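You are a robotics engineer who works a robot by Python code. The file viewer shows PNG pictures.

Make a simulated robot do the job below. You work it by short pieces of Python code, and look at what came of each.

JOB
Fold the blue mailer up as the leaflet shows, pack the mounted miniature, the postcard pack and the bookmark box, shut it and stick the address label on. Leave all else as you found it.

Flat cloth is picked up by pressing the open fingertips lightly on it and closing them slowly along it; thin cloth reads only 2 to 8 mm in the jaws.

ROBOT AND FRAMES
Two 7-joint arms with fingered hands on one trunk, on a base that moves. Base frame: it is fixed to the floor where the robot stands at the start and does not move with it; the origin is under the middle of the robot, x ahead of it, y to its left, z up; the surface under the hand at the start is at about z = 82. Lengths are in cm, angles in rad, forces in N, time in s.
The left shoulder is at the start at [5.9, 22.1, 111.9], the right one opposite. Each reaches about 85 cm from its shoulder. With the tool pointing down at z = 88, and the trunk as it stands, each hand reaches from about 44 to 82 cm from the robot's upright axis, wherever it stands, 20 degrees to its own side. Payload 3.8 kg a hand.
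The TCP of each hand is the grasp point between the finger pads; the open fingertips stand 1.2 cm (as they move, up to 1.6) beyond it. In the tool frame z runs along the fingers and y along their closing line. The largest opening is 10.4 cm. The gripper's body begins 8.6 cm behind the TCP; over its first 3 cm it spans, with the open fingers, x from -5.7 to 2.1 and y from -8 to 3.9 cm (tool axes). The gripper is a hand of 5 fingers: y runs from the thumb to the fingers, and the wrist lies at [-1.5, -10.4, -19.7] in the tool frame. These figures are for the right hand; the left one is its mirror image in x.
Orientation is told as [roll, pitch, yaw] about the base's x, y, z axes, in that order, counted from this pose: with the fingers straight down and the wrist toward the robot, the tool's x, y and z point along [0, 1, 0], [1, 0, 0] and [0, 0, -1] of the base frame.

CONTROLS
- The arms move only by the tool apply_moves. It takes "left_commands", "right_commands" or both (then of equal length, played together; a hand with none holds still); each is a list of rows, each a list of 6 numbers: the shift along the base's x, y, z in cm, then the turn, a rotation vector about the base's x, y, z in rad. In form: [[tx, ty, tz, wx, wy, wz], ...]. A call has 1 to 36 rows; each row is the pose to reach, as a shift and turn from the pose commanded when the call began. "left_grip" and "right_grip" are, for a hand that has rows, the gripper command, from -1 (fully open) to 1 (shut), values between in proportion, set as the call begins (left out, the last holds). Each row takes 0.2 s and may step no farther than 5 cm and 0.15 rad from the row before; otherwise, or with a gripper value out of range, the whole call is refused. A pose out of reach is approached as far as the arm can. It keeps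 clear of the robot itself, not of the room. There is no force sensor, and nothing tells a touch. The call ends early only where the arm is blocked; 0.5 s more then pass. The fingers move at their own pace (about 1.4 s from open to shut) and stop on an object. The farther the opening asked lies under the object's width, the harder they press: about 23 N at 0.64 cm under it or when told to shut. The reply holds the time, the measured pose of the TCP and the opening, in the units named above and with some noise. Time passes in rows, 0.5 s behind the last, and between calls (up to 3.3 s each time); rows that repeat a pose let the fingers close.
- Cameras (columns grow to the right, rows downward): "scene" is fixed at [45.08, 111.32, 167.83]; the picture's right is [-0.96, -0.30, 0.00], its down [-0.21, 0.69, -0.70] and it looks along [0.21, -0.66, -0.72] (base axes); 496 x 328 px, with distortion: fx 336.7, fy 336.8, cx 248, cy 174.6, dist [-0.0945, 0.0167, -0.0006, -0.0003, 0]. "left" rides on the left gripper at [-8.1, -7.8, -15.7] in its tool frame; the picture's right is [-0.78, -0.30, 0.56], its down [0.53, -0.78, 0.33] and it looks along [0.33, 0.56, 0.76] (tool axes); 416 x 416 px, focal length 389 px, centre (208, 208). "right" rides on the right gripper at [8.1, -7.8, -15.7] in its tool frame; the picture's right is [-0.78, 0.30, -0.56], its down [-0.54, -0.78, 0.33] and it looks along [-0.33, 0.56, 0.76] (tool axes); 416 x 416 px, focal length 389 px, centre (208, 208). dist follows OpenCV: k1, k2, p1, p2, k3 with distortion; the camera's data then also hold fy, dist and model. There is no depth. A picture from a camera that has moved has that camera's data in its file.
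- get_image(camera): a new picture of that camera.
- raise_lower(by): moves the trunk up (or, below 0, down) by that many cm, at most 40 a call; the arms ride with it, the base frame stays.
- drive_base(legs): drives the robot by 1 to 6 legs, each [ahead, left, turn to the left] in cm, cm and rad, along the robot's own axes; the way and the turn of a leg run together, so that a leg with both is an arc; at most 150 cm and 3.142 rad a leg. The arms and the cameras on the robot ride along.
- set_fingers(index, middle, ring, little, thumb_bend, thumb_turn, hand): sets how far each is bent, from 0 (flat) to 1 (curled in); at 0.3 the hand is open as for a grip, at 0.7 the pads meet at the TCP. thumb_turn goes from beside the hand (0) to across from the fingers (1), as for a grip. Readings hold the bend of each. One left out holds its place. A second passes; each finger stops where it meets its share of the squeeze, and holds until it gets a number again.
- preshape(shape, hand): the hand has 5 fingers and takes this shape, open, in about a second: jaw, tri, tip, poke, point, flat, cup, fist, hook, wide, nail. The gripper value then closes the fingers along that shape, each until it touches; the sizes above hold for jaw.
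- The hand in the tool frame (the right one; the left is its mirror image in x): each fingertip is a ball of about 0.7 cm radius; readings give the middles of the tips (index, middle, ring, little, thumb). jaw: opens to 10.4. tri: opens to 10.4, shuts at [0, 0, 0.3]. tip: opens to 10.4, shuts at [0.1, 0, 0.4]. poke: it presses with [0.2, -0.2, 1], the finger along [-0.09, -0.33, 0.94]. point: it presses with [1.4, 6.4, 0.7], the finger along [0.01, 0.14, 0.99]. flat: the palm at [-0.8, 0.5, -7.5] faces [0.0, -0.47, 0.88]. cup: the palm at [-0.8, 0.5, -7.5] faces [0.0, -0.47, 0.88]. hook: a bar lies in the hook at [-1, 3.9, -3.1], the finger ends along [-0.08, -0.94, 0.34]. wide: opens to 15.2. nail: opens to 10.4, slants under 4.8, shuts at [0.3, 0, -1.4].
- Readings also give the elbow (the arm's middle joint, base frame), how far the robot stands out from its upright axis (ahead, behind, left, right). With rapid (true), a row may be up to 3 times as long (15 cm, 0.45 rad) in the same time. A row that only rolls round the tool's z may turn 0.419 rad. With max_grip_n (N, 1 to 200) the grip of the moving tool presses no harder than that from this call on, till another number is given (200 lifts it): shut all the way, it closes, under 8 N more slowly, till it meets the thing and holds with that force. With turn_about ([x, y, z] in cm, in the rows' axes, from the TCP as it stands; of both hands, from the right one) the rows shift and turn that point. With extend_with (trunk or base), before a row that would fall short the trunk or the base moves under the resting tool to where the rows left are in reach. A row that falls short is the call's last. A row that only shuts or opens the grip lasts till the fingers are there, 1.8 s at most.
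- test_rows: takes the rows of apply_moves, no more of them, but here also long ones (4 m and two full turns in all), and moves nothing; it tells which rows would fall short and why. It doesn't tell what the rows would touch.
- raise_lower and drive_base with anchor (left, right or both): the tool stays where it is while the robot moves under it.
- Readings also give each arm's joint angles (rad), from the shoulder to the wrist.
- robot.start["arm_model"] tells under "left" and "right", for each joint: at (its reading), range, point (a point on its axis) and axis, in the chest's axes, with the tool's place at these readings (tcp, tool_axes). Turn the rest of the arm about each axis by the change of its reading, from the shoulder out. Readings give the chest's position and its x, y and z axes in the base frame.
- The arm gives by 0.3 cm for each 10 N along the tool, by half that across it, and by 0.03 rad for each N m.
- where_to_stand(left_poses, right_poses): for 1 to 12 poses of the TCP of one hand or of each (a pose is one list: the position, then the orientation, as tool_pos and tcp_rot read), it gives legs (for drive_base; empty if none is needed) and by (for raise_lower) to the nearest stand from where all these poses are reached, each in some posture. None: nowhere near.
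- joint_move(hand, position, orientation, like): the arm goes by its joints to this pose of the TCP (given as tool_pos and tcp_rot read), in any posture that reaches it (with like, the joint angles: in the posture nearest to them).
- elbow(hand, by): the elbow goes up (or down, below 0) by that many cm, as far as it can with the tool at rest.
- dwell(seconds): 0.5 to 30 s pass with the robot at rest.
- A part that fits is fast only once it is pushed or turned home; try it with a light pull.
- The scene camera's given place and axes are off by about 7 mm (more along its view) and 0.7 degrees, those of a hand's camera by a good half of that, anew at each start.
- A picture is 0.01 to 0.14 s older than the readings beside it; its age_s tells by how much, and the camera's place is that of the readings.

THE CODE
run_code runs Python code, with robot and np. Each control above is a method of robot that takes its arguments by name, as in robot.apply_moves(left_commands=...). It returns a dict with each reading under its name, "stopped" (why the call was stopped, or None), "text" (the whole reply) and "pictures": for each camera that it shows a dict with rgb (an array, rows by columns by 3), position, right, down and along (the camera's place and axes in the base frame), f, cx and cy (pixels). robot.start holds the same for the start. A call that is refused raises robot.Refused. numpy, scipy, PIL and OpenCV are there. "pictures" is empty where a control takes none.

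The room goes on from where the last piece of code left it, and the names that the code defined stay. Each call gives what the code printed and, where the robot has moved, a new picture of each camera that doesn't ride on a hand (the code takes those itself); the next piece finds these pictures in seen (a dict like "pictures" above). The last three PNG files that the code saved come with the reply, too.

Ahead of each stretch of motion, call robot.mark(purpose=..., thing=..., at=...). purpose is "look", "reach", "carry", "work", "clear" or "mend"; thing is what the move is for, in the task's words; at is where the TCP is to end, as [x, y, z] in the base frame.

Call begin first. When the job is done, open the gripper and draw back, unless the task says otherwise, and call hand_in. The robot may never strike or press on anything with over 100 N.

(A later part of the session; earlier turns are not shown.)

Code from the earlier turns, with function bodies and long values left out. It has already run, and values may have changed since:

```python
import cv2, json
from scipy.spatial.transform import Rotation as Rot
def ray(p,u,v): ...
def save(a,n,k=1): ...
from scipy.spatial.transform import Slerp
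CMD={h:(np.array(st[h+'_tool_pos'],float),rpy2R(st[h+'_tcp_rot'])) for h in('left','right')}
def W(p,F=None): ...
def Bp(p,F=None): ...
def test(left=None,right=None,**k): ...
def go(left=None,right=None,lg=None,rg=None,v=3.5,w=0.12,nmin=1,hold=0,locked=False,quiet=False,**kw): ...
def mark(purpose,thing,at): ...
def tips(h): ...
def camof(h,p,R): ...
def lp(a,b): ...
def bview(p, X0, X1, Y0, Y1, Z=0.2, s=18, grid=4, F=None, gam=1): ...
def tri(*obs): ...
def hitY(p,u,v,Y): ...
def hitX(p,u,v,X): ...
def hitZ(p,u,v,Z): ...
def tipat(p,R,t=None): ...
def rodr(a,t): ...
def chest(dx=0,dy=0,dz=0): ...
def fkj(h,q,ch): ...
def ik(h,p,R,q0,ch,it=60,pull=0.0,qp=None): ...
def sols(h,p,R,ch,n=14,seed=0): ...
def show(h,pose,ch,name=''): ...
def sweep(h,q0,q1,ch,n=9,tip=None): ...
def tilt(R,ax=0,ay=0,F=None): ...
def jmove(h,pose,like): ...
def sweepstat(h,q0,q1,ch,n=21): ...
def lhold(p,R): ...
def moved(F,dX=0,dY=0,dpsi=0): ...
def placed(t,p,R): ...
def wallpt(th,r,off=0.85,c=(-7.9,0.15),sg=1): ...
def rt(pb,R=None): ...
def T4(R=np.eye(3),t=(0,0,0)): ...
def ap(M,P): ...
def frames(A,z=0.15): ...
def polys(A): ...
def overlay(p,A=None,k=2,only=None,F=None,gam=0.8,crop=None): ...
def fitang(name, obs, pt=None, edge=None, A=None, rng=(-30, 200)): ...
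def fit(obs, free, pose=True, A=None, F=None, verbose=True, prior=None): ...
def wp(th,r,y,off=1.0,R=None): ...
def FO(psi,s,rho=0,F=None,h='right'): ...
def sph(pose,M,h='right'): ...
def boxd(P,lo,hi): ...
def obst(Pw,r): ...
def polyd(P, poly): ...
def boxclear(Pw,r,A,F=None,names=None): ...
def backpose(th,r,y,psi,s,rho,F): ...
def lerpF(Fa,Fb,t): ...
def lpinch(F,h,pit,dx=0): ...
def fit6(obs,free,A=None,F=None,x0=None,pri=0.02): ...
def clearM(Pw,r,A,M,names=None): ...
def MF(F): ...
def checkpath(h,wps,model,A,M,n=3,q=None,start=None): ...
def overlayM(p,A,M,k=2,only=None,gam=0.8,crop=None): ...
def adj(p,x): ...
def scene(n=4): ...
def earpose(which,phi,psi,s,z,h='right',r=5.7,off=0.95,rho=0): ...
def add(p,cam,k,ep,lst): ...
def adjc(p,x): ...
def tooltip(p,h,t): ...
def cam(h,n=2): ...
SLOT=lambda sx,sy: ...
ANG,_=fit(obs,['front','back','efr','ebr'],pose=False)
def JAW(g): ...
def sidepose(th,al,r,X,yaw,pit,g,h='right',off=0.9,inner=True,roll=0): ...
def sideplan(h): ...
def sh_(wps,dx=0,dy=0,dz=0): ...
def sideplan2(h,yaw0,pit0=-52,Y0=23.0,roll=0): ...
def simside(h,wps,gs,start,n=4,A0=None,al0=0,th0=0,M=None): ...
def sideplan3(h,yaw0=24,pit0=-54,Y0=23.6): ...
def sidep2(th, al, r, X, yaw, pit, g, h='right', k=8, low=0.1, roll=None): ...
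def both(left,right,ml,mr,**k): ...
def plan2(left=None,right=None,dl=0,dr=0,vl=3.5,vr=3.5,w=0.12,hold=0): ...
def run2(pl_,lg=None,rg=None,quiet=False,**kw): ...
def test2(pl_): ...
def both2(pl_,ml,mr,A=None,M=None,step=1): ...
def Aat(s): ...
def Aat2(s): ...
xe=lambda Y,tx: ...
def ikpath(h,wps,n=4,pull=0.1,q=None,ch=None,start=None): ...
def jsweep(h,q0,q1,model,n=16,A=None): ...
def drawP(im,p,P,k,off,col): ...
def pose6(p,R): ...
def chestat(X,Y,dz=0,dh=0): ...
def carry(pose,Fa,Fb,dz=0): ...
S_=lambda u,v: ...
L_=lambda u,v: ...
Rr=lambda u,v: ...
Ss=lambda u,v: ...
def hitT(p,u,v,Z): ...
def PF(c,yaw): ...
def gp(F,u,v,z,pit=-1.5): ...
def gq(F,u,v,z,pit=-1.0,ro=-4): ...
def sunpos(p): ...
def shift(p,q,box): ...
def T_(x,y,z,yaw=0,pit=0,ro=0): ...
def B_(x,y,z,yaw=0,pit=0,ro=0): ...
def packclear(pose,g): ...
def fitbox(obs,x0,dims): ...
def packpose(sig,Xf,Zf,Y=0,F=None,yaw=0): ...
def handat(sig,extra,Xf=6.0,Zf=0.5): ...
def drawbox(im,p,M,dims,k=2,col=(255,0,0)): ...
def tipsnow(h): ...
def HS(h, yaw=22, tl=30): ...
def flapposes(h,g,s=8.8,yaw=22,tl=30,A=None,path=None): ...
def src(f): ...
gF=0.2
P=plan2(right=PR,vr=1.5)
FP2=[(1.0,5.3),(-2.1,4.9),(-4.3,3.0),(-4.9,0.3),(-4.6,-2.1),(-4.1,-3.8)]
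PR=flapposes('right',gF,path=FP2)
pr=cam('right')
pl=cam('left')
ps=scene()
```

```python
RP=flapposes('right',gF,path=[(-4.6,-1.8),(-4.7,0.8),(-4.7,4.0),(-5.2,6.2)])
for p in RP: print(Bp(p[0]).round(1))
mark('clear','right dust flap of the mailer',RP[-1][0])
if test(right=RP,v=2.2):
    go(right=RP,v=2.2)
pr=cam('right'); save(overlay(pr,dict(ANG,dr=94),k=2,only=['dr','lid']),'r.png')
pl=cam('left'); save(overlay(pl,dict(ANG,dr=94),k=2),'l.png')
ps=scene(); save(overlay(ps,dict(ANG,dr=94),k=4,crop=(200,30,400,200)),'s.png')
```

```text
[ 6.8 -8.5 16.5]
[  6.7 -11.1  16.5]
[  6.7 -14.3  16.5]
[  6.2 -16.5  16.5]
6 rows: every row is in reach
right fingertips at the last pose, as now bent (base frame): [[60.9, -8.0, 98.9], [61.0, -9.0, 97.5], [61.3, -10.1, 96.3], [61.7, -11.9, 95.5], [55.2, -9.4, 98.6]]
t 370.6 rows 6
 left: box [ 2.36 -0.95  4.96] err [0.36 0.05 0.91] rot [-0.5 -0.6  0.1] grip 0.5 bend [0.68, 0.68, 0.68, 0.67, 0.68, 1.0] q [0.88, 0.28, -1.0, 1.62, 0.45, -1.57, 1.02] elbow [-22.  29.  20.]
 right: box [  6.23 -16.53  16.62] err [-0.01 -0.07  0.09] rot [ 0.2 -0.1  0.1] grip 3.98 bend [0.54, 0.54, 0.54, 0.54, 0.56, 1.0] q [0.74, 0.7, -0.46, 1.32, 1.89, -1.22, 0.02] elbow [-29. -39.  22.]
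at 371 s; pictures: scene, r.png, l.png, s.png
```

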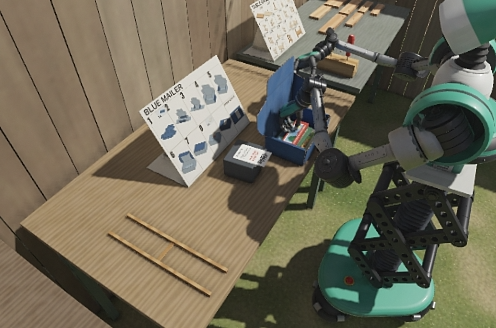

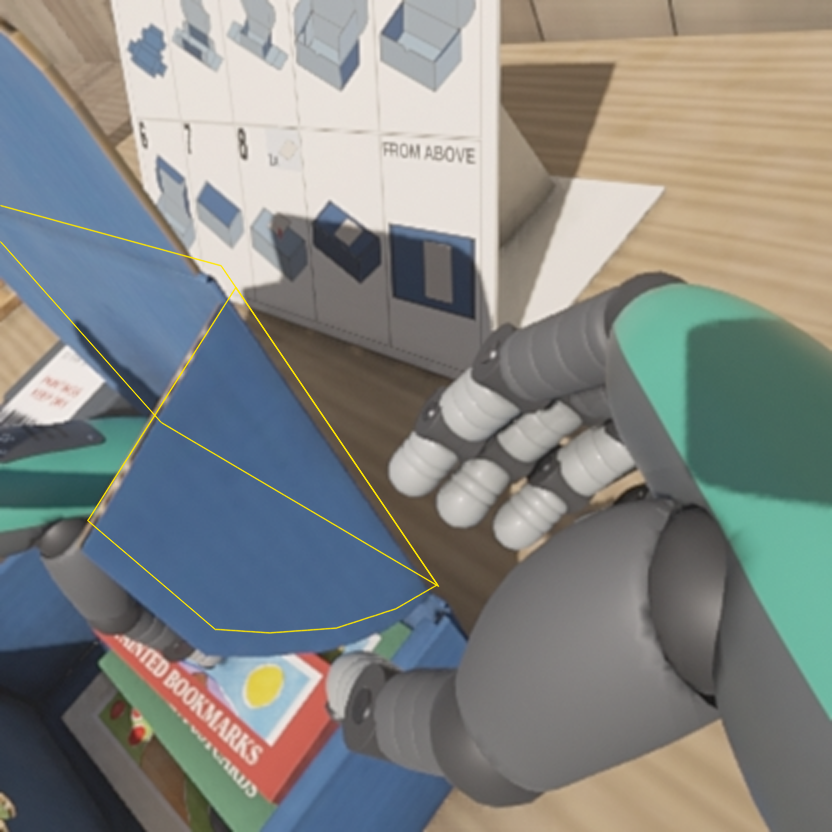

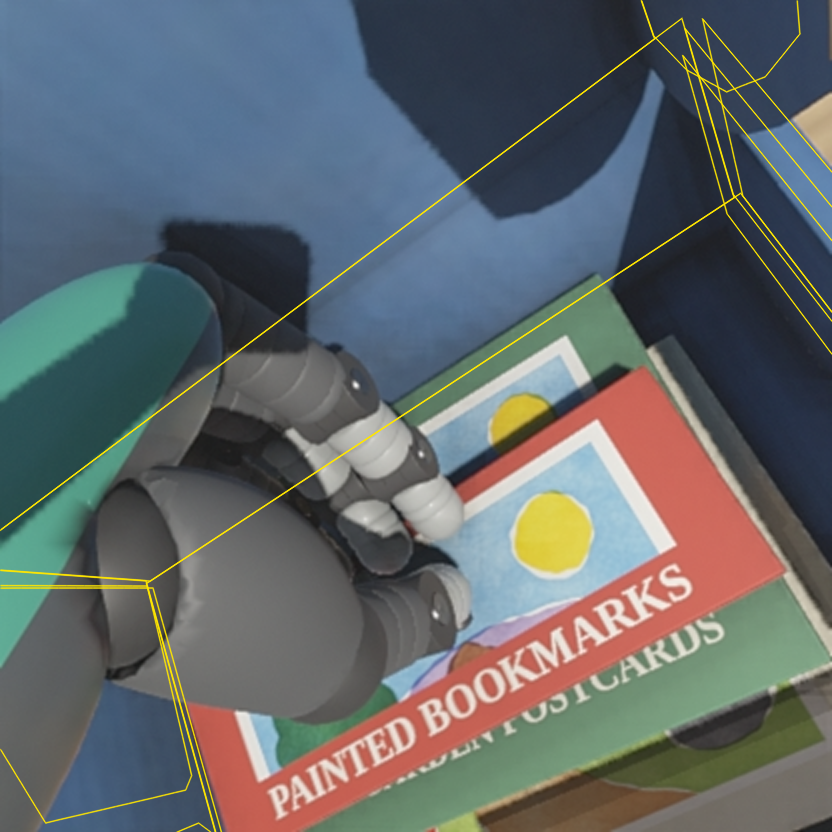

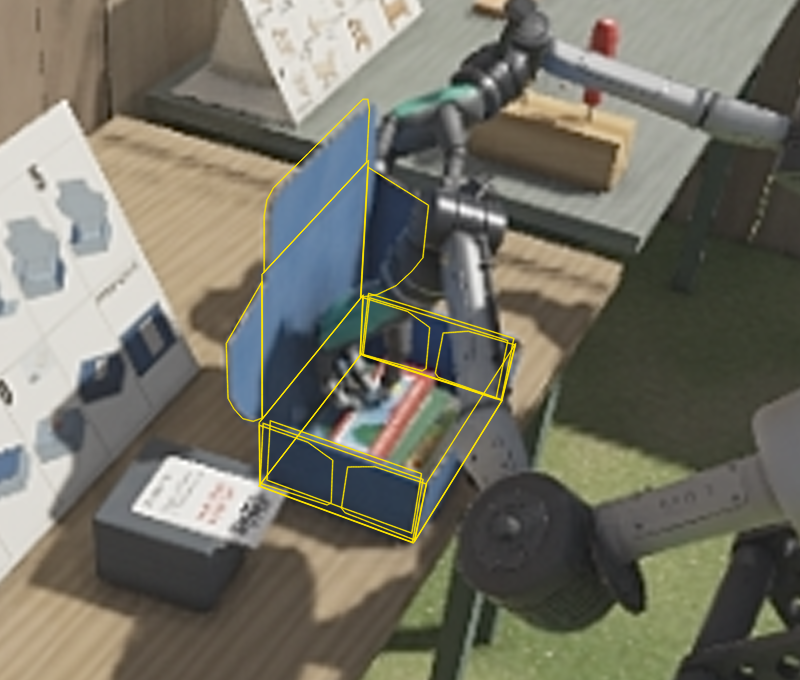

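```python
save(cv2.resize((255*(ps['rgb'][45:125,270:330]/255)**0.7).astype('u1'),None,fx=12,fy=12,interpolation=cv2.INTER_CUBIC),'s.png')
save(cv2.resize((255*(pr['rgb'][120:350,0:240]/255)**0.7).astype('u1'),None,fx=4,fy=4,interpolation=cv2.INTER_CUBIC),'r.png')
save(cv2.resize((255*(pl['rgb'][0:120,296:416]/255)**0.6).astype('u1'),None,fx=6,fy=6,interpolation=cv2.INTER_CUBIC),'l.png')
for a in (((ps,307.5,83),(pr,41.5,271.5)),((ps,292.7,73),(pr,111,149))):
    P_,e=tri(*a); print(Bp(P_).round(2),round(e,2))
```

```text
[  1.91 -10.37  19.74] 0.05
[  8.49 -10.76  21.98] 0.11
at 371 s; pictures: s.png, r.png, l.png
```

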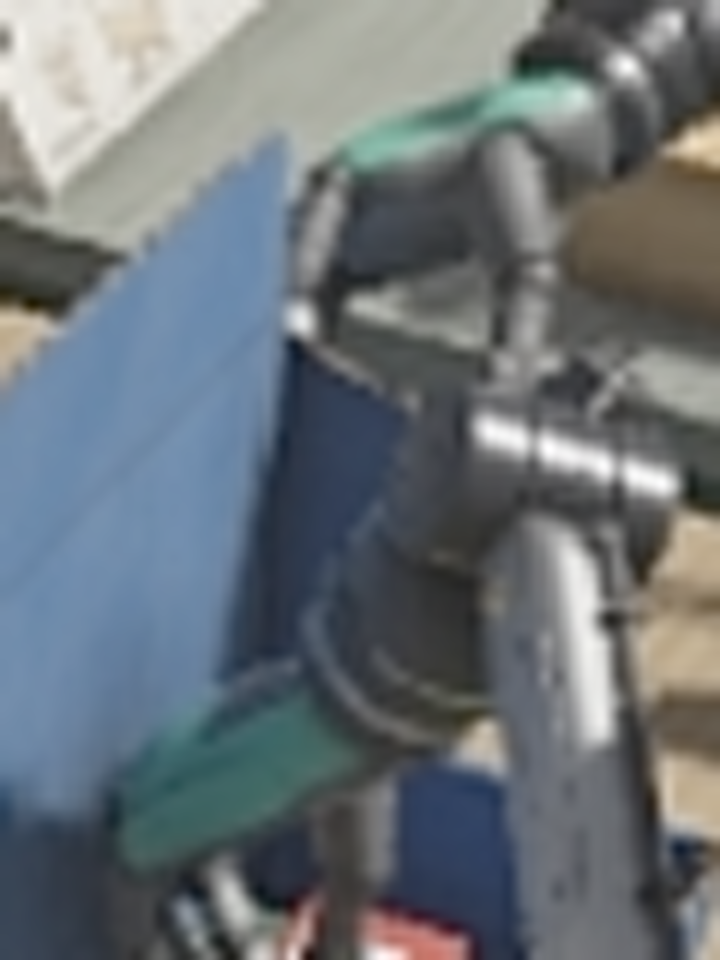

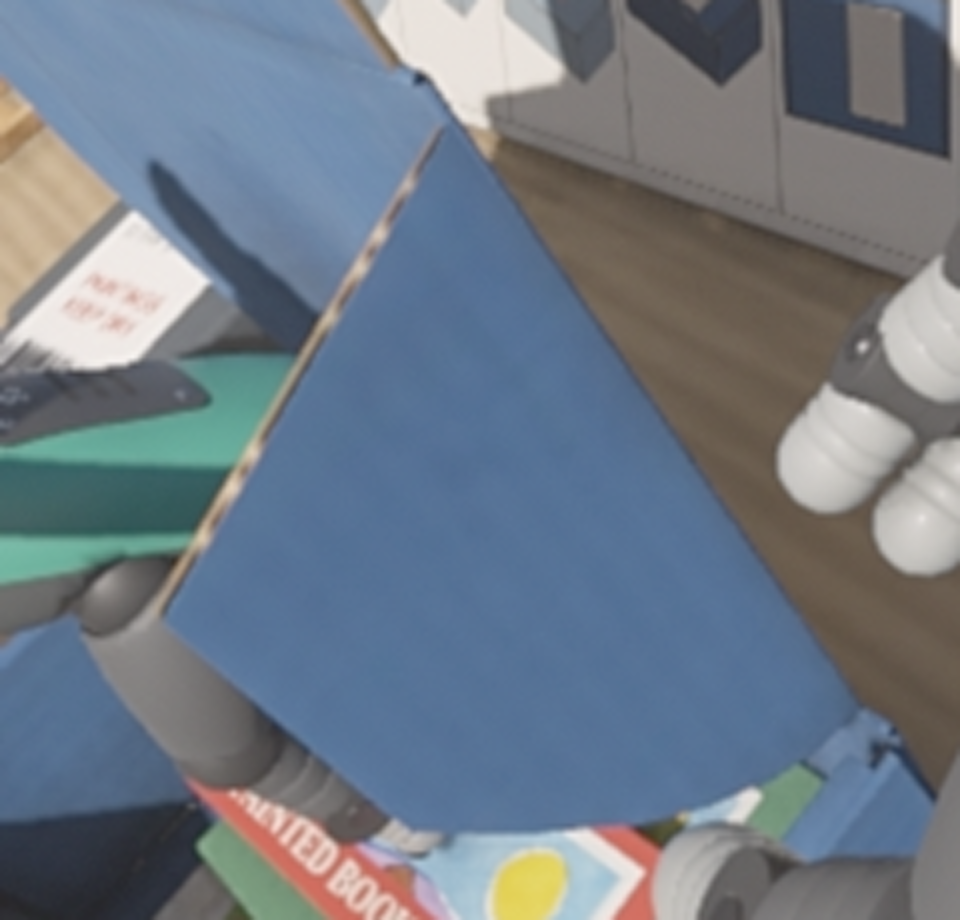

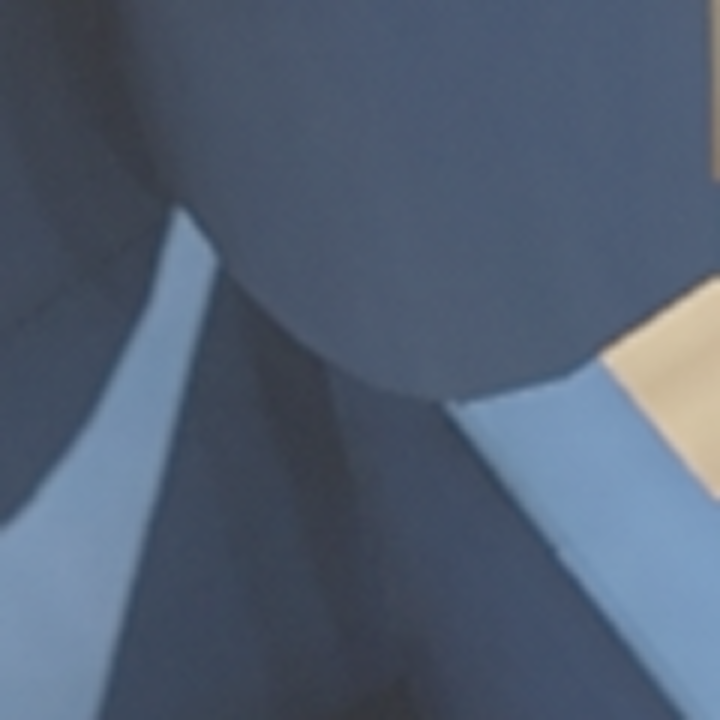

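```python
def lineplane(p,a,b,q,u,v):
    n=np.cross(ray(p,*a),ray(p,*b));d=ray(q,u,v);t=n@(p['position']-q['position'])/(n@d);return Bp(q['position']+t*d)
a=(270+290/12,45+338/12);b=(270+405/12,45+402/12)
c1=lineplane(ps,a,b,pr,165/4,120+615/4);c0=lineplane(ps,a,b,pr,443/4,120+130/4)
print(c0.round(2),c1.round(2),np.degrees(np.arctan2(c1[1]-c0[1],c0[0]-c1[0])))
ANG['dr']=94;ANG['lid']=2.0;ANG['front']=85
# swap paths
RHr=B_(0,0,0,0,12,2)[1]
def slerpR(a,b,t): return Slerp([0,1],Rot.from_matrix(np.array([a,b])))(t).as_matrix()
R0=CMD['right'][1]
wR=[(W([-1.5,-16.5,17]),slerpR(R0,RHr,0.2)),(W([-4.5,-9,16]),slerpR(R0,RHr,0.55)),(W([-1.5,-1,12]),slerpR(R0,RHr,0.9)),(W([1.7,0.8,6.5]),RHr),(W([1.8,0.8,4.05]),RHr)]
gFL=1-4.16/7.6
FPL=[(2.4,9.0),(1.0,5.2),(-2.1,4.8),(-4.3,2.9),(-4.9,0.2),(-4.6,-2.2),(-4.1,-3.9)]
PL=flapposes('left',gF,path=FPL)
L0=CMD['left'][1];L1=PL[0][1]
wL=[(W([1.4,-0.5,8]),L0),(W([0,5,13]),slerpR(L0,L1,0.15)),(W([0,16,16]),slerpR(L0,L1,0.55)),(W([6,22.5,16.5]),slerpR(L0,L1,0.9)),(W([12.5,21,16.5]),L1),PL[0]]
print([Bp(p[0]).round(1) for p in PL])
ikpath('left',wL+PL[1:]); ikpath('right',wR)
P=plan2(left=wL,right=wR,dr=3,vl=3.3,vr=3.0); test2(P); both2(P,JAW(gF),JAW(0.9),step=1)
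```

```text
[  8.38 -10.98  22.03] [  1.81 -11.12  20.13] -1.2984487539368477
[array([13.6, 19.3, 16.5]), array([12.2, 15.5, 16.5]), array([ 9.1, 15.1, 16.5]), array([ 6.9, 13.2, 16.5]), array([ 6.3, 10.5, 16.5]), array([ 6.6,  8.1, 16.5]), array([ 7.1,  6.4, 16.5])]
0 0.0 0.47 [ 0.92  0.3  -1.07  1.61  0.5  -1.54  1.06] [-11.  56.  20.]
1 0.0 0.48 [ 1.16  0.4  -1.27  1.69  0.74 -1.52  1.21] [-9. 59. 26.]
2 0.0 0.58 [ 1.28  0.72 -1.29  1.93  0.99 -1.35  1.21] [-11.  67.  31.]
3 0.0 0.57 [ 1.06  1.2  -1.06  1.94  1.59 -0.88  0.64] [-22.  76.  33.]
4 0.0 0.79 [ 0.78  0.99 -0.65  1.4   2.07 -1.09 -0.01] [-21.  73.  27.]
5 0.0 0.67 [ 0.92  0.61 -0.44  0.94  1.85 -1.33 -0.12] [-14.  66.  24.]
6 0.0 0.65 [ 0.94  0.53 -0.37  0.89  1.74 -1.36 -0.12] [-12.  64.  24.]
7 0.0 0.71 [ 0.84  0.51 -0.34  1.08  1.69 -1.29 -0.01] [-14.  63.  22.]
8 0.0 0.74 [ 0.71  0.57 -0.3   1.28  1.69 -1.26  0.07] [-17.  65.  20.]
9 0.0 0.79 [ 0.63  0.58 -0.29  1.43  1.67 -1.22  0.14] [-18.  65.  19.]
10 0.0 0.83 [ 0.61  0.56 -0.32  1.49  1.63 -1.18  0.2 ] [-18.  65.  18.]
11 0.0 0.86 [ 0.64  0.53 -0.36  1.49  1.6  -1.14  0.23] [-18.  64.  18.]
12 0.0 0.88 [ 0.66  0.5  -0.4   1.47  1.57 -1.12  0.25] [-17.  63.  18.]
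0 0.0 0.77 [ 0.73  0.68 -0.42  1.31  1.85 -1.24  0.02] [-18. -12.  21.]
1 0.0 0.7 [ 0.46  0.91 -0.31  1.81  1.69 -1.15  0.31] [-24. -17.  22.]
2 0.0 0.4 [ 0.74  0.92 -0.68  2.12  1.18 -1.23  0.87] [-20. -16.  25.]
3 0.0 0.53 [ 1.19  0.56 -1.23  1.9   0.87 -1.48  1.2 ] [-10.  -7.  28.]
4 0.0 0.62 [ 1.29  0.42 -1.45  1.65  0.84 -1.38  1.24] [-8. -3. 29.]
5 0.0 0.67 [ 1.26  0.41 -1.48  1.62  0.81 -1.33  1.25] [-8. -3. 28.]
17 rows: every row is in reach
left 
0 hands 10.5 L {'back': (0.6, 6), 'lid': (0.1, 14)} {} R {} {}
1 hands 12.8 L {'lid': (0.6, 14)} {} R {} {}
2 hands 15.6 L {'lid': (1.2, 14)} {} R {} {}
3 hands 18.7 L {} {} R {} {}
4 hands 21.7 L {} {} R {} {}
5 hands 24.5 L {} {} R {} {}
6 hands 26.4 L {} {} R {} {}
7 hands 26.7 L {} {} R {} {}
8 hands 27.1 L {} {} R {'dr': (1.0, 2)} {}
9 hands 27.6 L {} {} R {'dr': (1.3, 10)} {}
10 hands 26.5 L {} {} R {'dr': (0.3, 11)} {}
11 hands 24.5 L {} {} R {'dr': (0.0, 15)} {}
12 hands 21.8 L {} {} R {} {}
13 hands 18.9 L {} {} R {} {}
14 hands 17.4 L {} {} R {'lid': (1.3, 3)} {}
15 hands 16.2 L {} {} R {'back': (1.4, 6), 'lid': (0.8, 3)} {}
16 hands 15.7 L {} {} R {'back': (1.1, 14), 'lid': (0.7, 3)} {}
at 371 s; pictures: scene
```

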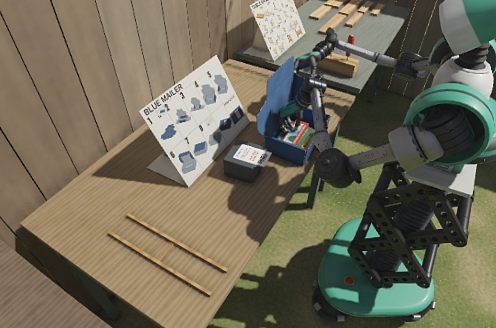

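```python
pl=cam('left',4);pr=cam('right',4)
save(cv2.resize((255*(pl['rgb'][0:80,346:416]/255)**0.6).astype('u1'),None,fx=12,fy=12,interpolation=cv2.INTER_CUBIC),'l.png')
g=pl['rgb'].astype('f4')
for v in (2,10,20,28,34,40): print(v,g[v,408:416,0].round(0))
for (u,v) in ((165/4,120+615/4),(407/4,120+828/4)):
    print(lineplane(pl,(414.8,2),(415.2,28),pr,u,v).round(2))
# corner points of the curved edge
print(hitY(pr,407/4,120+828/4,-11).round(2),hitY(pr,165/4,120+615/4,-11).round(2),hitY(pr,443/4,120+130/4,-11.2).round(2),hitY(pr,860/4,120+708/4,-11.2).round(2))
print(Bp(pl['position']).round(1),Bp(pr['position']).round(1))
```

```text
2 [35. 35. 35. 34. 35. 39. 60. 94.]
10 [34. 34. 35. 35. 35. 36. 52. 88.]
20 [34. 34. 35. 35. 36. 37. 50. 80.]
28 [33. 34. 33. 34. 34. 36. 49. 74.]
34 [34. 34. 34. 34. 35. 34. 34. 32.]
40 [34. 34. 35. 34. 35. 34. 34. 32.]
[  1.78 -10.64  19.81]
[  1.45 -10.49  14.1 ]
[  1.49 -11.    14.59] [  1.8  -11.    20.05] [  8.31 -11.2   22.15] [  7.82 -11.2    7.81]
[-2.1 -8.2 21.7] [  2.8 -28.5  31.5]
at 371 s; pictures: l.png
```

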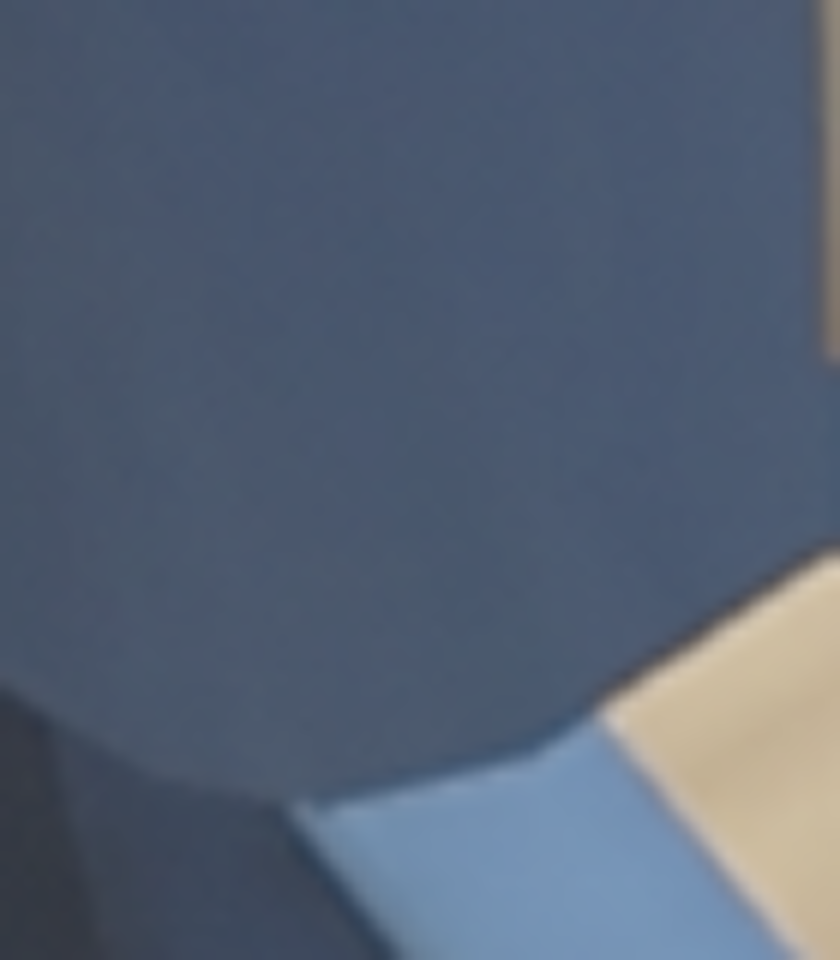

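```python
wR=[(W([-2.5,-17,17]),slerpR(R0,RHr,0.2)),(W([-6.3,-8,15.5]),slerpR(R0,RHr,0.55)),(W([-3,0.3,12]),slerpR(R0,RHr,0.9)),(W([1.4,1.0,6.8]),RHr),(W([1.8,1.0,5.3]),RHr),(W([1.8,1.0,4.1]),RHr)]
wL=[(W([1.2,-0.5,7.5]),L0),(W([-0.3,5,13]),slerpR(L0,L1,0.15)),(W([0,16,16]),slerpR(L0,L1,0.55)),(W([6,22.5,16.5]),slerpR(L0,L1,0.9)),(W([12.0,21.3,16.5]),L1),PL[0]]
ikpath('right',wR)
P=plan2(left=wL,right=wR,dr=2,vl=3.2,vr=2.8); test2(P); both2(P,JAW(gF),JAW(0.9),step=1)
print(np.array([Bp(p) for p in P[0]['right'][0][-5:]]).round(1))
```

```text
0 0.0 0.77 [ 0.73  0.68 -0.42  1.31  1.85 -1.24  0.02] [-18. -12.  21.]
1 0.0 0.67 [ 0.41  0.94 -0.27  1.85  1.71 -1.14  0.3 ] [-25. -17.  23.]
2 0.0 0.33 [ 0.69  0.92 -0.68  2.18  1.13 -1.23  0.92] [-21. -16.  24.]
3 0.0 0.51 [ 1.19  0.54 -1.25  1.93  0.85 -1.5   1.25] [-10.  -7.  28.]
4 0.0 0.62 [ 1.3   0.42 -1.46  1.66  0.85 -1.39  1.26] [-7. -3. 29.]
5 0.0 0.66 [ 1.3   0.41 -1.49  1.63  0.84 -1.35  1.26] [-7. -3. 29.]
6 0.0 0.67 [ 1.27  0.4  -1.49  1.61  0.81 -1.33  1.25] [-8. -3. 28.]
18 rows: every row is in reach
left 
0 hands 10.5 L {'back': (0.6, 6), 'lid': (0.2, 14)} {} R {} {}
1 hands 12.8 L {'lid': (0.8, 14)} {} R {} {}
2 hands 15.3 L {'lid': (1.4, 14)} {} R {} {}
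3 hands 18.4 L {} {} R {} {}
4 hands 21.1 L {} {} R {} {}
5 hands 23.5 L {} {} R {} {}
6 hands 24.5 L {} {} R {} {}
7 hands 25.1 L {} {} R {} {}
8 hands 25.4 L {} {} R {} {}
9 hands 25.9 L {} {} R {} {}
10 hands 25.7 L {} {} R {} {}
11 hands 24.5 L {} {} R {} {}
12 hands 22.8 L {} {} R {} {}
13 hands 20.3 L {} {} R {} {}
14 hands 18.1 L {} {} R {} {}
15 hands 17.1 L {} {} R {} {}
16 hands 16.0 L {} {} R {'back': (1.4, 6), 'lid': (0.8, 3)} {}
17 hands 15.6 L {} {} R {'back': (1.1, 14), 'lid': (0.7, 3)} {}
[[-2.5  0.4 11.6]
 [-0.7  0.7  9.8]
 [ 0.9  1.   7.7]
 [ 1.8  1.   5.3]
 [ 1.8  1.   4.1]]
at 371 s; pictures: scene
```

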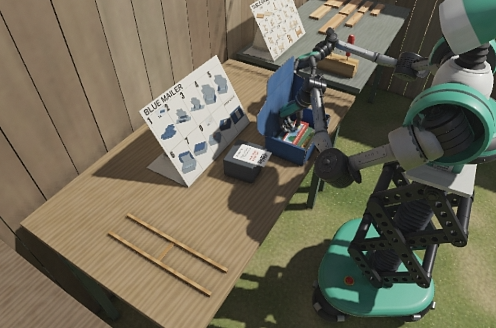

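```python
out,N=P
Pr,Rr=out['right'];Pl,Rl=out['left']
Pr=np.vstack([Pr[:-2],W([1.7,1.0,5.6]),W([1.8,1.0,4.75]),Pr[-1]]);Rr=np.concatenate([Rr,Rr[-1:]])
Pl=np.vstack([Pl,Pl[-1]]);Rl=np.concatenate([Rl,Rl[-1:]])
P=({'left':(Pl,Rl),'right':(Pr,Rr)},N+1)
mark('reach','left dust flap of the mailer',PL[0][0])
run2(P,rg=0.9)
print(tips('left')); print(tips('right'))
pr=cam('right'); save(overlay(pr,k=2),'r.png')
pl=cam('left'); save(overlay(pl,k=2),'l.png')
ps=scene(); save(overlay(ps,k=4,crop=(200,30,400,200)),'s.png')
```

```text
t 374.9 rows 19
 left: box [13.79 19.33 16.61] err [0.17 0.07 0.07] rot [-0.   0.   0.2] grip 0.56 bend [0.68, 0.68, 0.68, 0.67, 0.68, 1.0] q [0.92, 0.49, -0.26, 0.91, 1.65, -1.4, -0.1] elbow [-22.  36.  23.]
 right: box [2.42 1.05 4.65] err [0.62 0.05 0.55] rot [ 0.2 -0.8 -0.3] grip 0.45 bend [0.71, 0.7, 0.68, 0.68, 0.69, 1.0] q [1.01, 0.34, -1.17, 1.62, 0.6, -1.48, 1.08] elbow [-22. -29.  23.]
[[14.51 18.37 16.92]
 [14.79 19.14 15.47]
 [15.2  20.23 14.21]
 [16.14 21.88 13.47]
 [12.87 19.46 16.41]]
[[ 2.94  1.63  4.25]
 [ 3.06 -0.04  4.15]
 [ 3.38 -1.62  4.35]
 [ 3.73 -3.29  5.43]
 [ 1.31  1.1   4.5 ]]
at 375 s; pictures: scene, r.png, l.png, s.png
```

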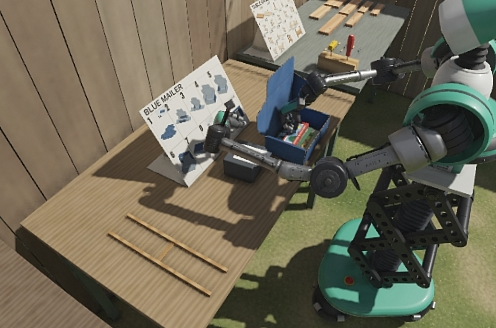

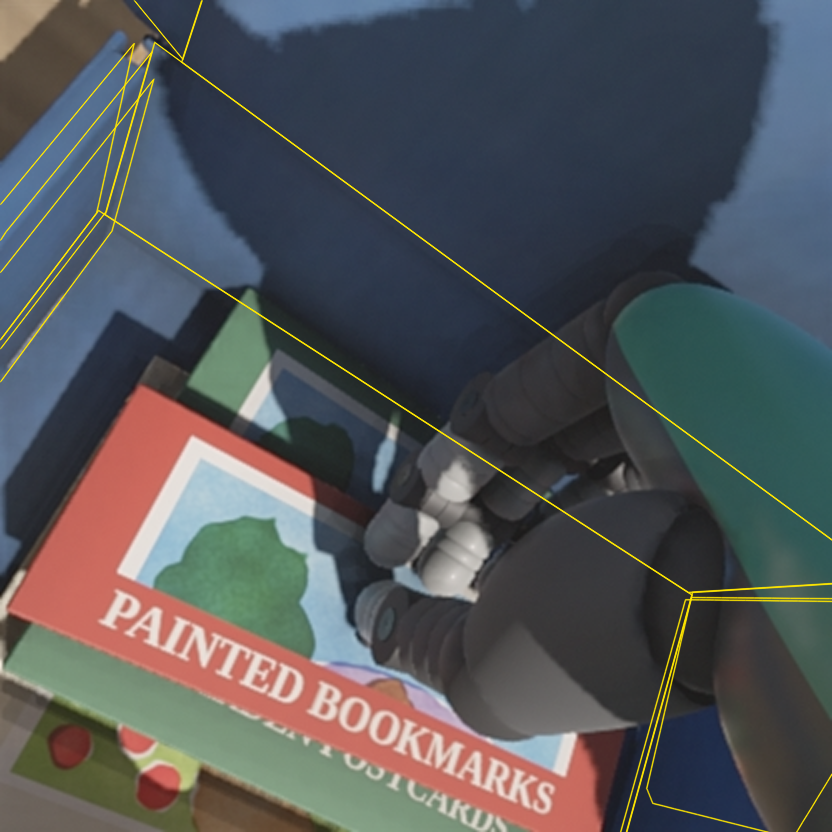

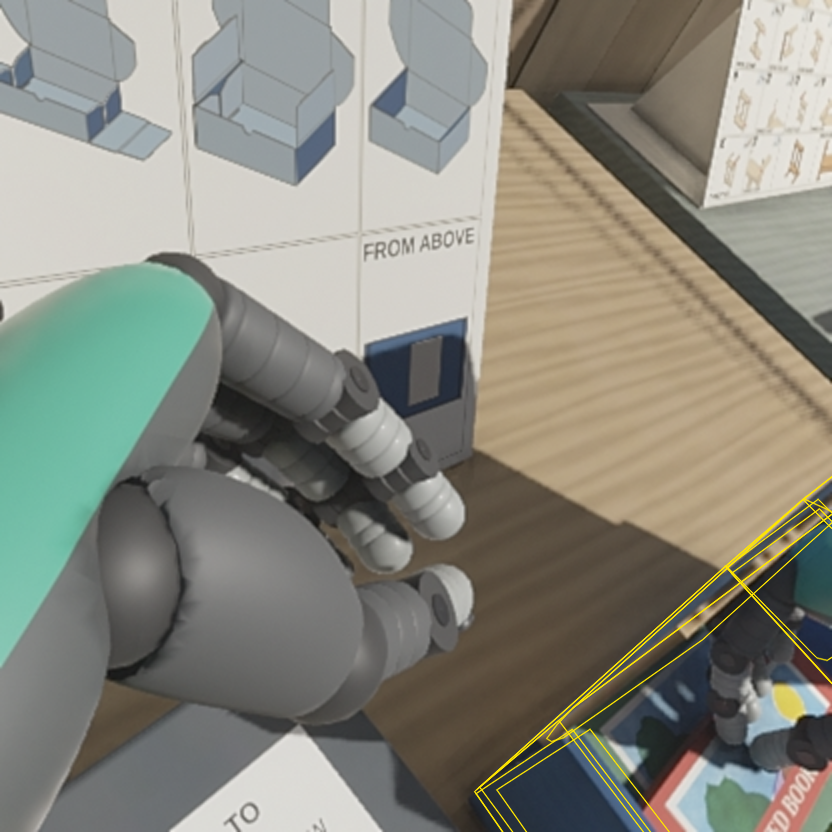

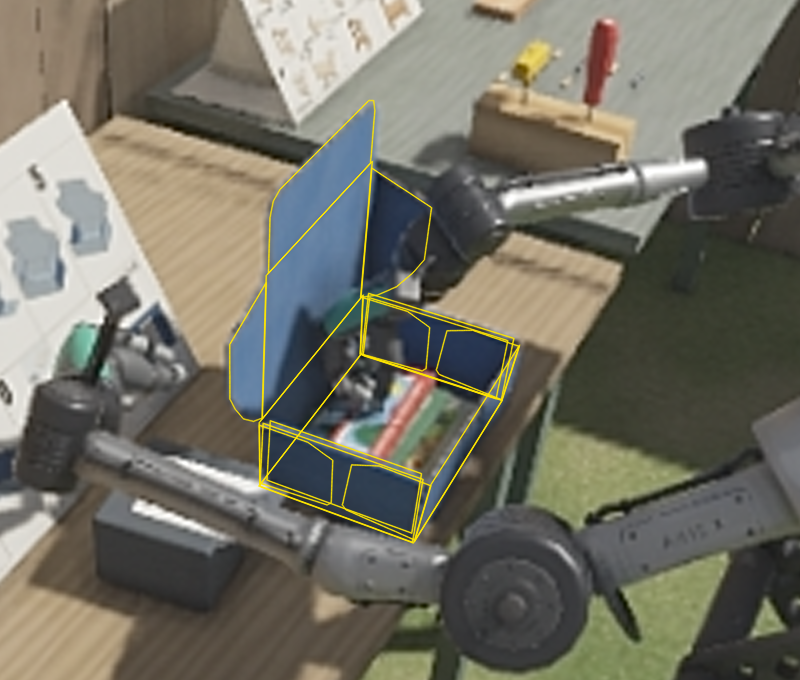

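```python
print(hitZ(pl,683/2,630/2,20).round(2),hitZ(pl,555/2,728/2,14.1).round(2))
save(cv2.resize((255*(pl['rgb'][230:416,220:416]/255)**0.7).astype('u1'),None,fx=5,fy=5,interpolation=cv2.INTER_CUBIC),'l.png')
print(ap(frames(ANG)['lid'],np.array([[8.8,11.1,0]])))
FPL=[(1.5,5.6),(-0.5,5.3),(-2.2,4.8),(-4.2,2.9),(-4.8,0.2),(-4.5,-2.2),(-3.9,-3.9)]
PL=flapposes('left',gF,path=FPL)
P=plan2(left=PL,vl=1.5); test2(P); both2(P,JAW(gF),JAW(0.9),A=dict(ANG,dl=150),step=2)
```

```text
[ 8.88 17.88 20.  ] [ 8.68 17.38 14.1 ]
[[ 8.44348405 11.1        16.38844975]]
13 rows: every row is in reach
left 
0 hands 15.2 L {} {} R {'back': (1.1, 14), 'lid': (0.7, 3)} {}
2 hands 13.1 L {} {} R {'back': (1.1, 14), 'lid': (0.7, 3)} {}
4 hands 10.6 L {} {} R {'back': (1.1, 14), 'lid': (0.7, 3)} {}
6 hands 8.1 L {'lid': (0.9, 0), 'dl': (0.9, 0)} {} R {'back': (1.1, 14), 'lid': (0.7, 3)} {}
8 hands 6.2 L {'lid': (-0.6, 0), 'dl': (-0.0, 4)} {} R {'back': (1.1, 14), 'lid': (0.7, 3)} {}
10 hands 5.3 L {'lid': (-0.4, 0), 'dl': (1.4, 12)} {} R {'back': (1.1, 14), 'lid': (0.7, 3)} {}
12 hands 3.6 L {'lid': (0.3, 0), 'dl': (0.5, 16)} {} R {'back': (1.1, 14), 'lid': (0.7, 3)} {}
at 375 s; pictures: scene, l.png
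```

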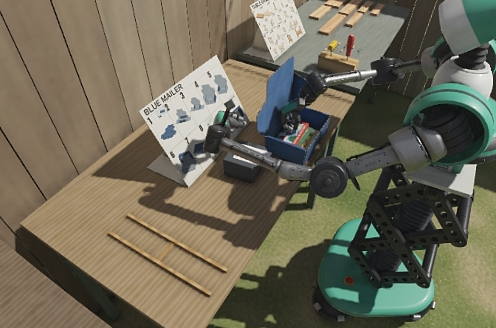

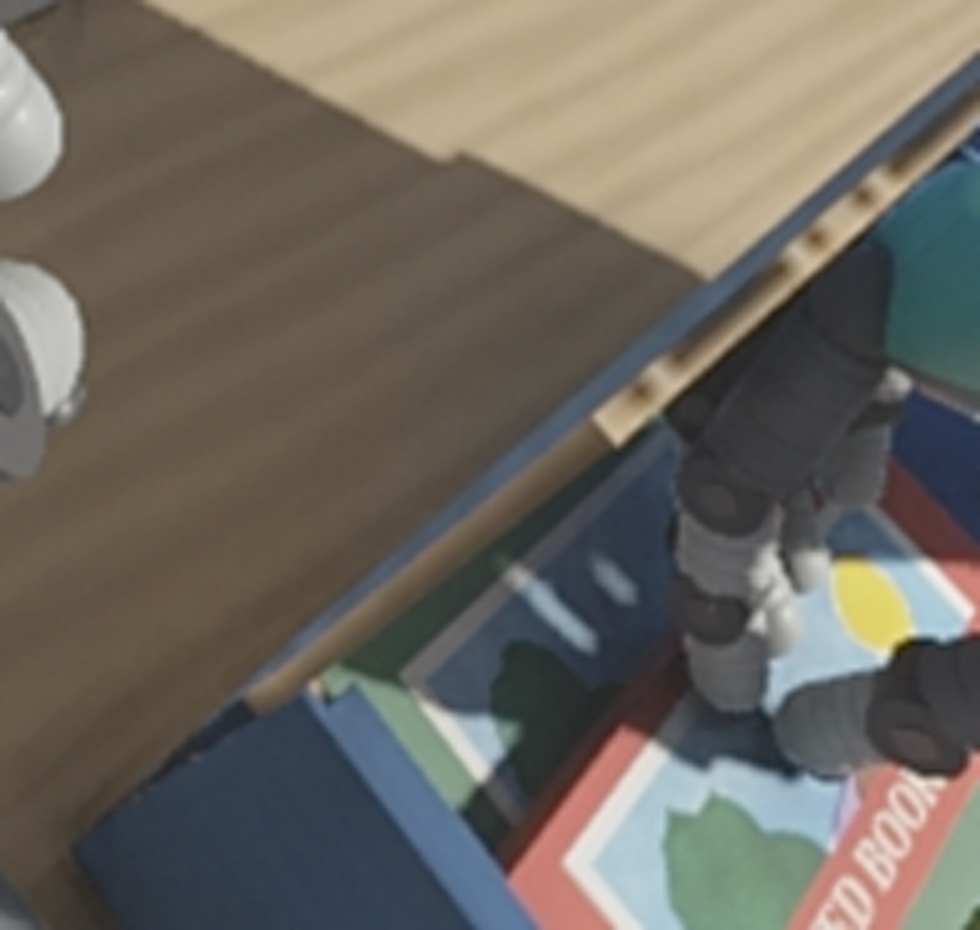

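```python
FPL=[(1.8,5.7),(-0.4,5.3),(-2.1,4.8),(-4.0,2.9),(-4.55,0.2),(-4.3,-2.2),(-3.85,-3.85)]
PL=flapposes('left',gF,path=FPL)
mark('work','left dust flap of the mailer',PL[-1][0])
go(left=PL,lg=gFL,v=1.5)
print(tips('left')); print(tips('right'))
A=dict(ANG,dl=142,lid=1)
pr=cam('right'); save(overlay(pr,A,k=2),'r.png')
pl=cam('left'); save(overlay(pl,A,k=2,only=['dl','lid']),'l.png')
ps=scene(); save(overlay(ps,A,k=4,crop=(200,30,400,200)),'s.png')
```

```text
t 378.1 rows 13
 left: box [ 7.35  6.73 16.5 ] err [-0.01  0.32 -0.04] rot [ 0.2 -0.  -0.1] grip 3.96 bend [0.56, 0.56, 0.58, 0.59, 0.54, 1.0] q [0.65, 0.46, -0.35, 1.46, 1.53, -1.17, 0.24] elbow [-26.  35.  18.]
 right: box [2.15 0.95 4.8 ] err [ 0.35 -0.05  0.7 ] rot [ 0.  -0.9 -0.1] grip 0.48 bend [0.68, 0.68, 0.68, 0.68, 0.69, 1.0] q [1.01, 0.34, -1.17, 1.62, 0.6, -1.49, 1.08] elbow [-22. -29.  23.]
[[ 9.52  5.21 16.78]
 [ 9.8   6.11 15.35]
 [ 9.98  7.1  14.07]
 [10.74  8.83 13.45]
 [ 4.76  7.5  16.38]]
[[ 3.01  1.49  4.17]
 [ 3.03 -0.17  4.13]
 [ 3.12 -1.72  4.51]
 [ 3.48 -3.38  5.6 ]
 [ 1.04  1.    4.64]]
at 378 s; pictures: scene, r.png, l.png, s.png
```

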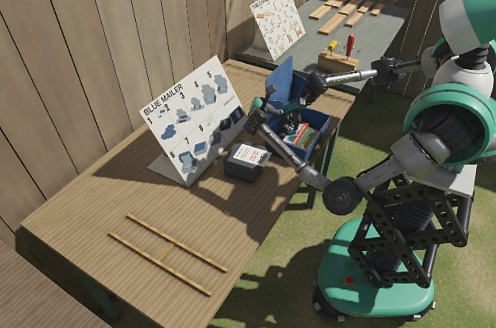

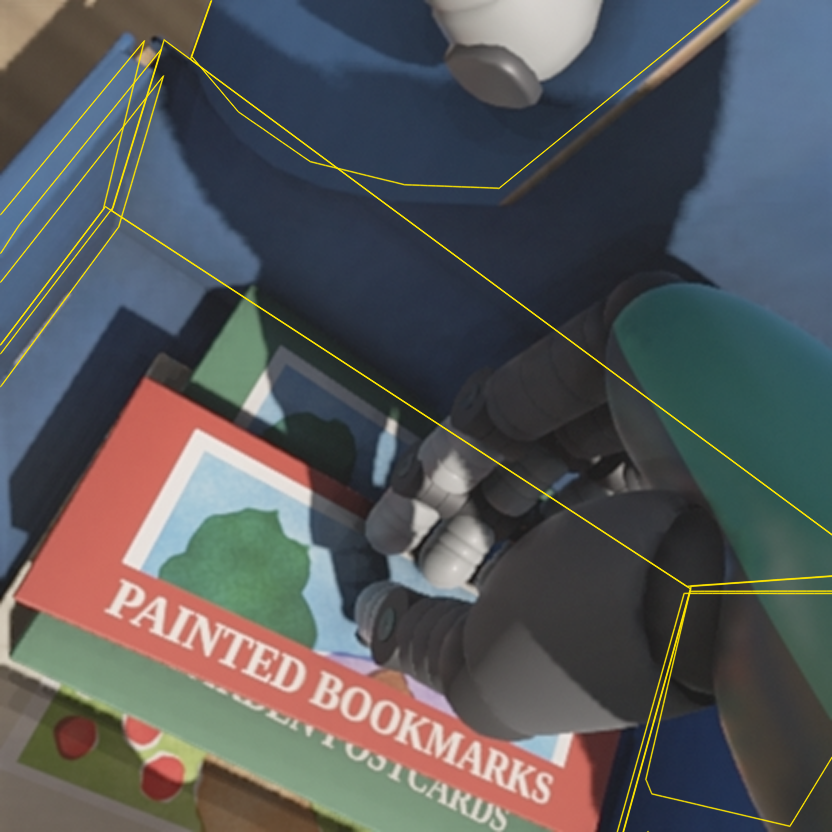

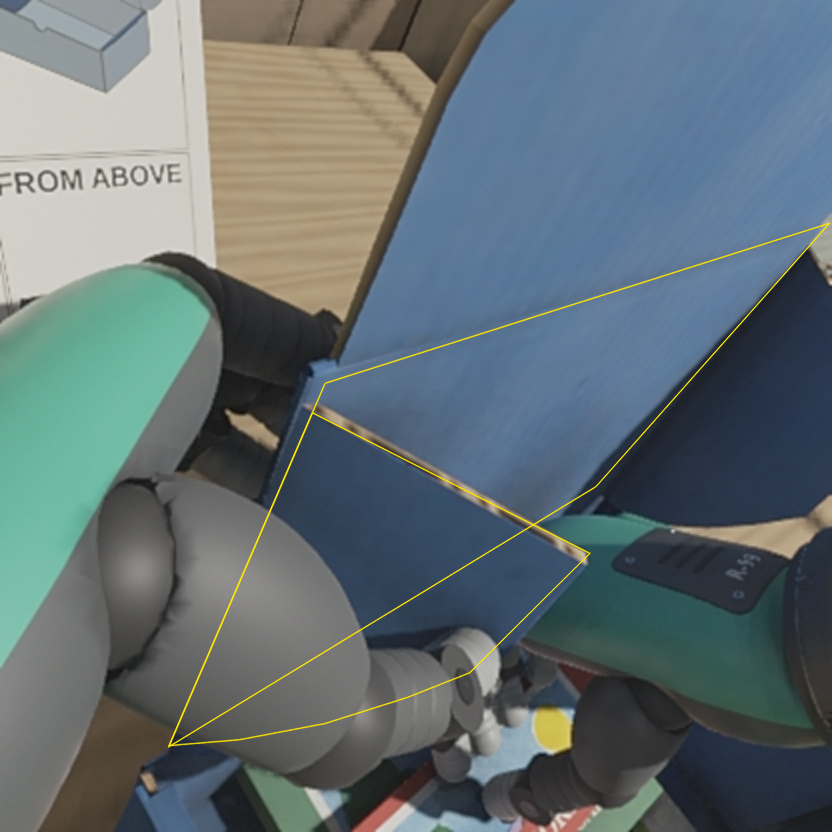

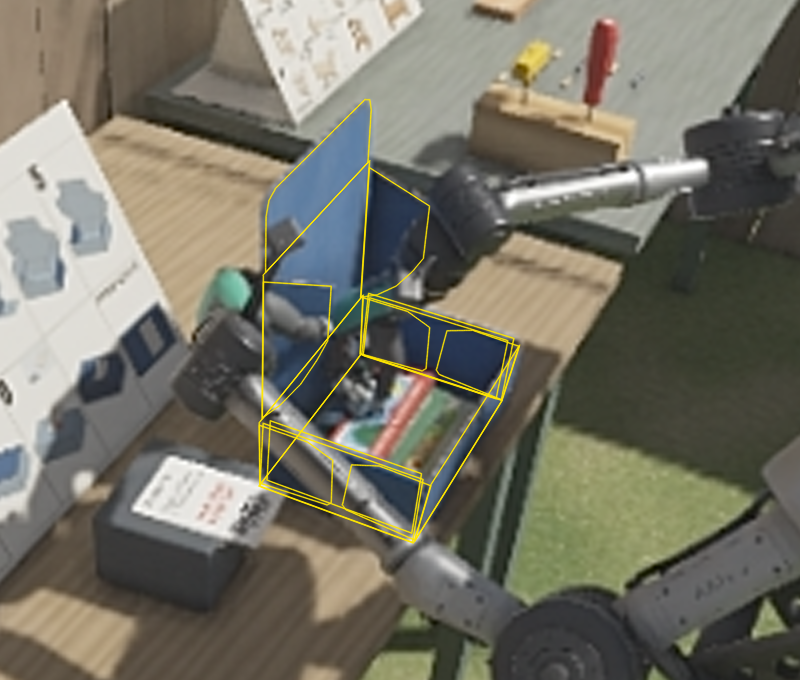

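```python
LP=flapposes('left',gF,path=[(-4.3,-1.8),(-4.4,0.8),(-4.5,4.0),(-6.0,6.6)])
LP.append((W([1.0,18.0,18.5]),LP[-1][1]))
for p in LP: print(Bp(p[0]).round(1))
ANG['dl']=95;ANG['lid']=1.5
P=plan2(left=LP,vl=2.4); ok=test2(P); both2(P,JAW(gF),JAW(0.9),step=1)
if ok:
    mark('clear','left dust flap of the mailer',LP[-1][0])
    run2(P)
pr=cam('right'); save(overlay(pr,k=2),'r.png')
pl=cam('left'); save(overlay(pl,k=2,only=['dl','lid','tuck','dr']),'l.png')
ps=scene(); save(overlay(ps,k=4,crop=(200,30,400,200)),'s.png')
```

```text
[ 6.9  8.5 16.5]
[ 6.8 11.1 16.5]
[ 6.7 14.3 16.5]
[ 5.2 16.9 16.5]
[ 1.  18.  18.5]
8 rows: every row is in reach
left 
0 hands 4.7 L {'lid': (-0.0, 0), 'dl': (-1.1, 17)} {} R {'back': (1.1, 14), 'lid': (0.8, 3)} {}
1 hands 6.0 L {'lid': (-0.3, 0), 'dl': (-1.0, 16)} {} R {'back': (1.1, 14), 'lid': (0.8, 3)} {}
2 hands 6.8 L {'lid': (-0.3, 0), 'dl': (-0.1, 0)} {} R {'back': (1.1, 14), 'lid': (0.8, 3)} {}
3 hands 7.9 L {'lid': (0.9, 0), 'dl': (0.9, 0)} {} R {'back': (1.1, 14), 'lid': (0.8, 3)} {}
4 hands 8.7 L {} {} R {'back': (1.1, 14), 'lid': (0.8, 3)} {}
5 hands 8.8 L {} {} R {'back': (1.1, 14), 'lid': (0.8, 3)} {}
6 hands 8.1 L {} {} R {'back': (1.1, 14), 'lid': (0.8, 3)} {}
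7 hands 7.4 L {} {} R {'back': (1.1, 14), 'lid': (0.8, 3)} {}
t 380.9 rows 8
 left: box [ 1.19 18.06 18.52] err [0.19 0.06 0.02] rot [ 0.1 -0.1 -0.1] grip 4.13 bend [0.54, 0.54, 0.54, 0.54, 0.54, 1.0] q [0.4, 0.7, -0.08, 1.67, 1.74, -1.3, 0.2] elbow [-33.  42.  18.]
 right: box [2.19 0.94 4.79] err [ 0.39 -0.06  0.69] rot [ 0.2 -0.9 -0.1] grip 0.49 bend [0.68, 0.68, 0.68, 0.68, 0.69, 1.0] q [1.01, 0.34, -1.17, 1.62, 0.6, -1.48, 1.08] elbow [-21. -29.  23.]
at 381 s; pictures: scene, r.png, l.png, s.png
```

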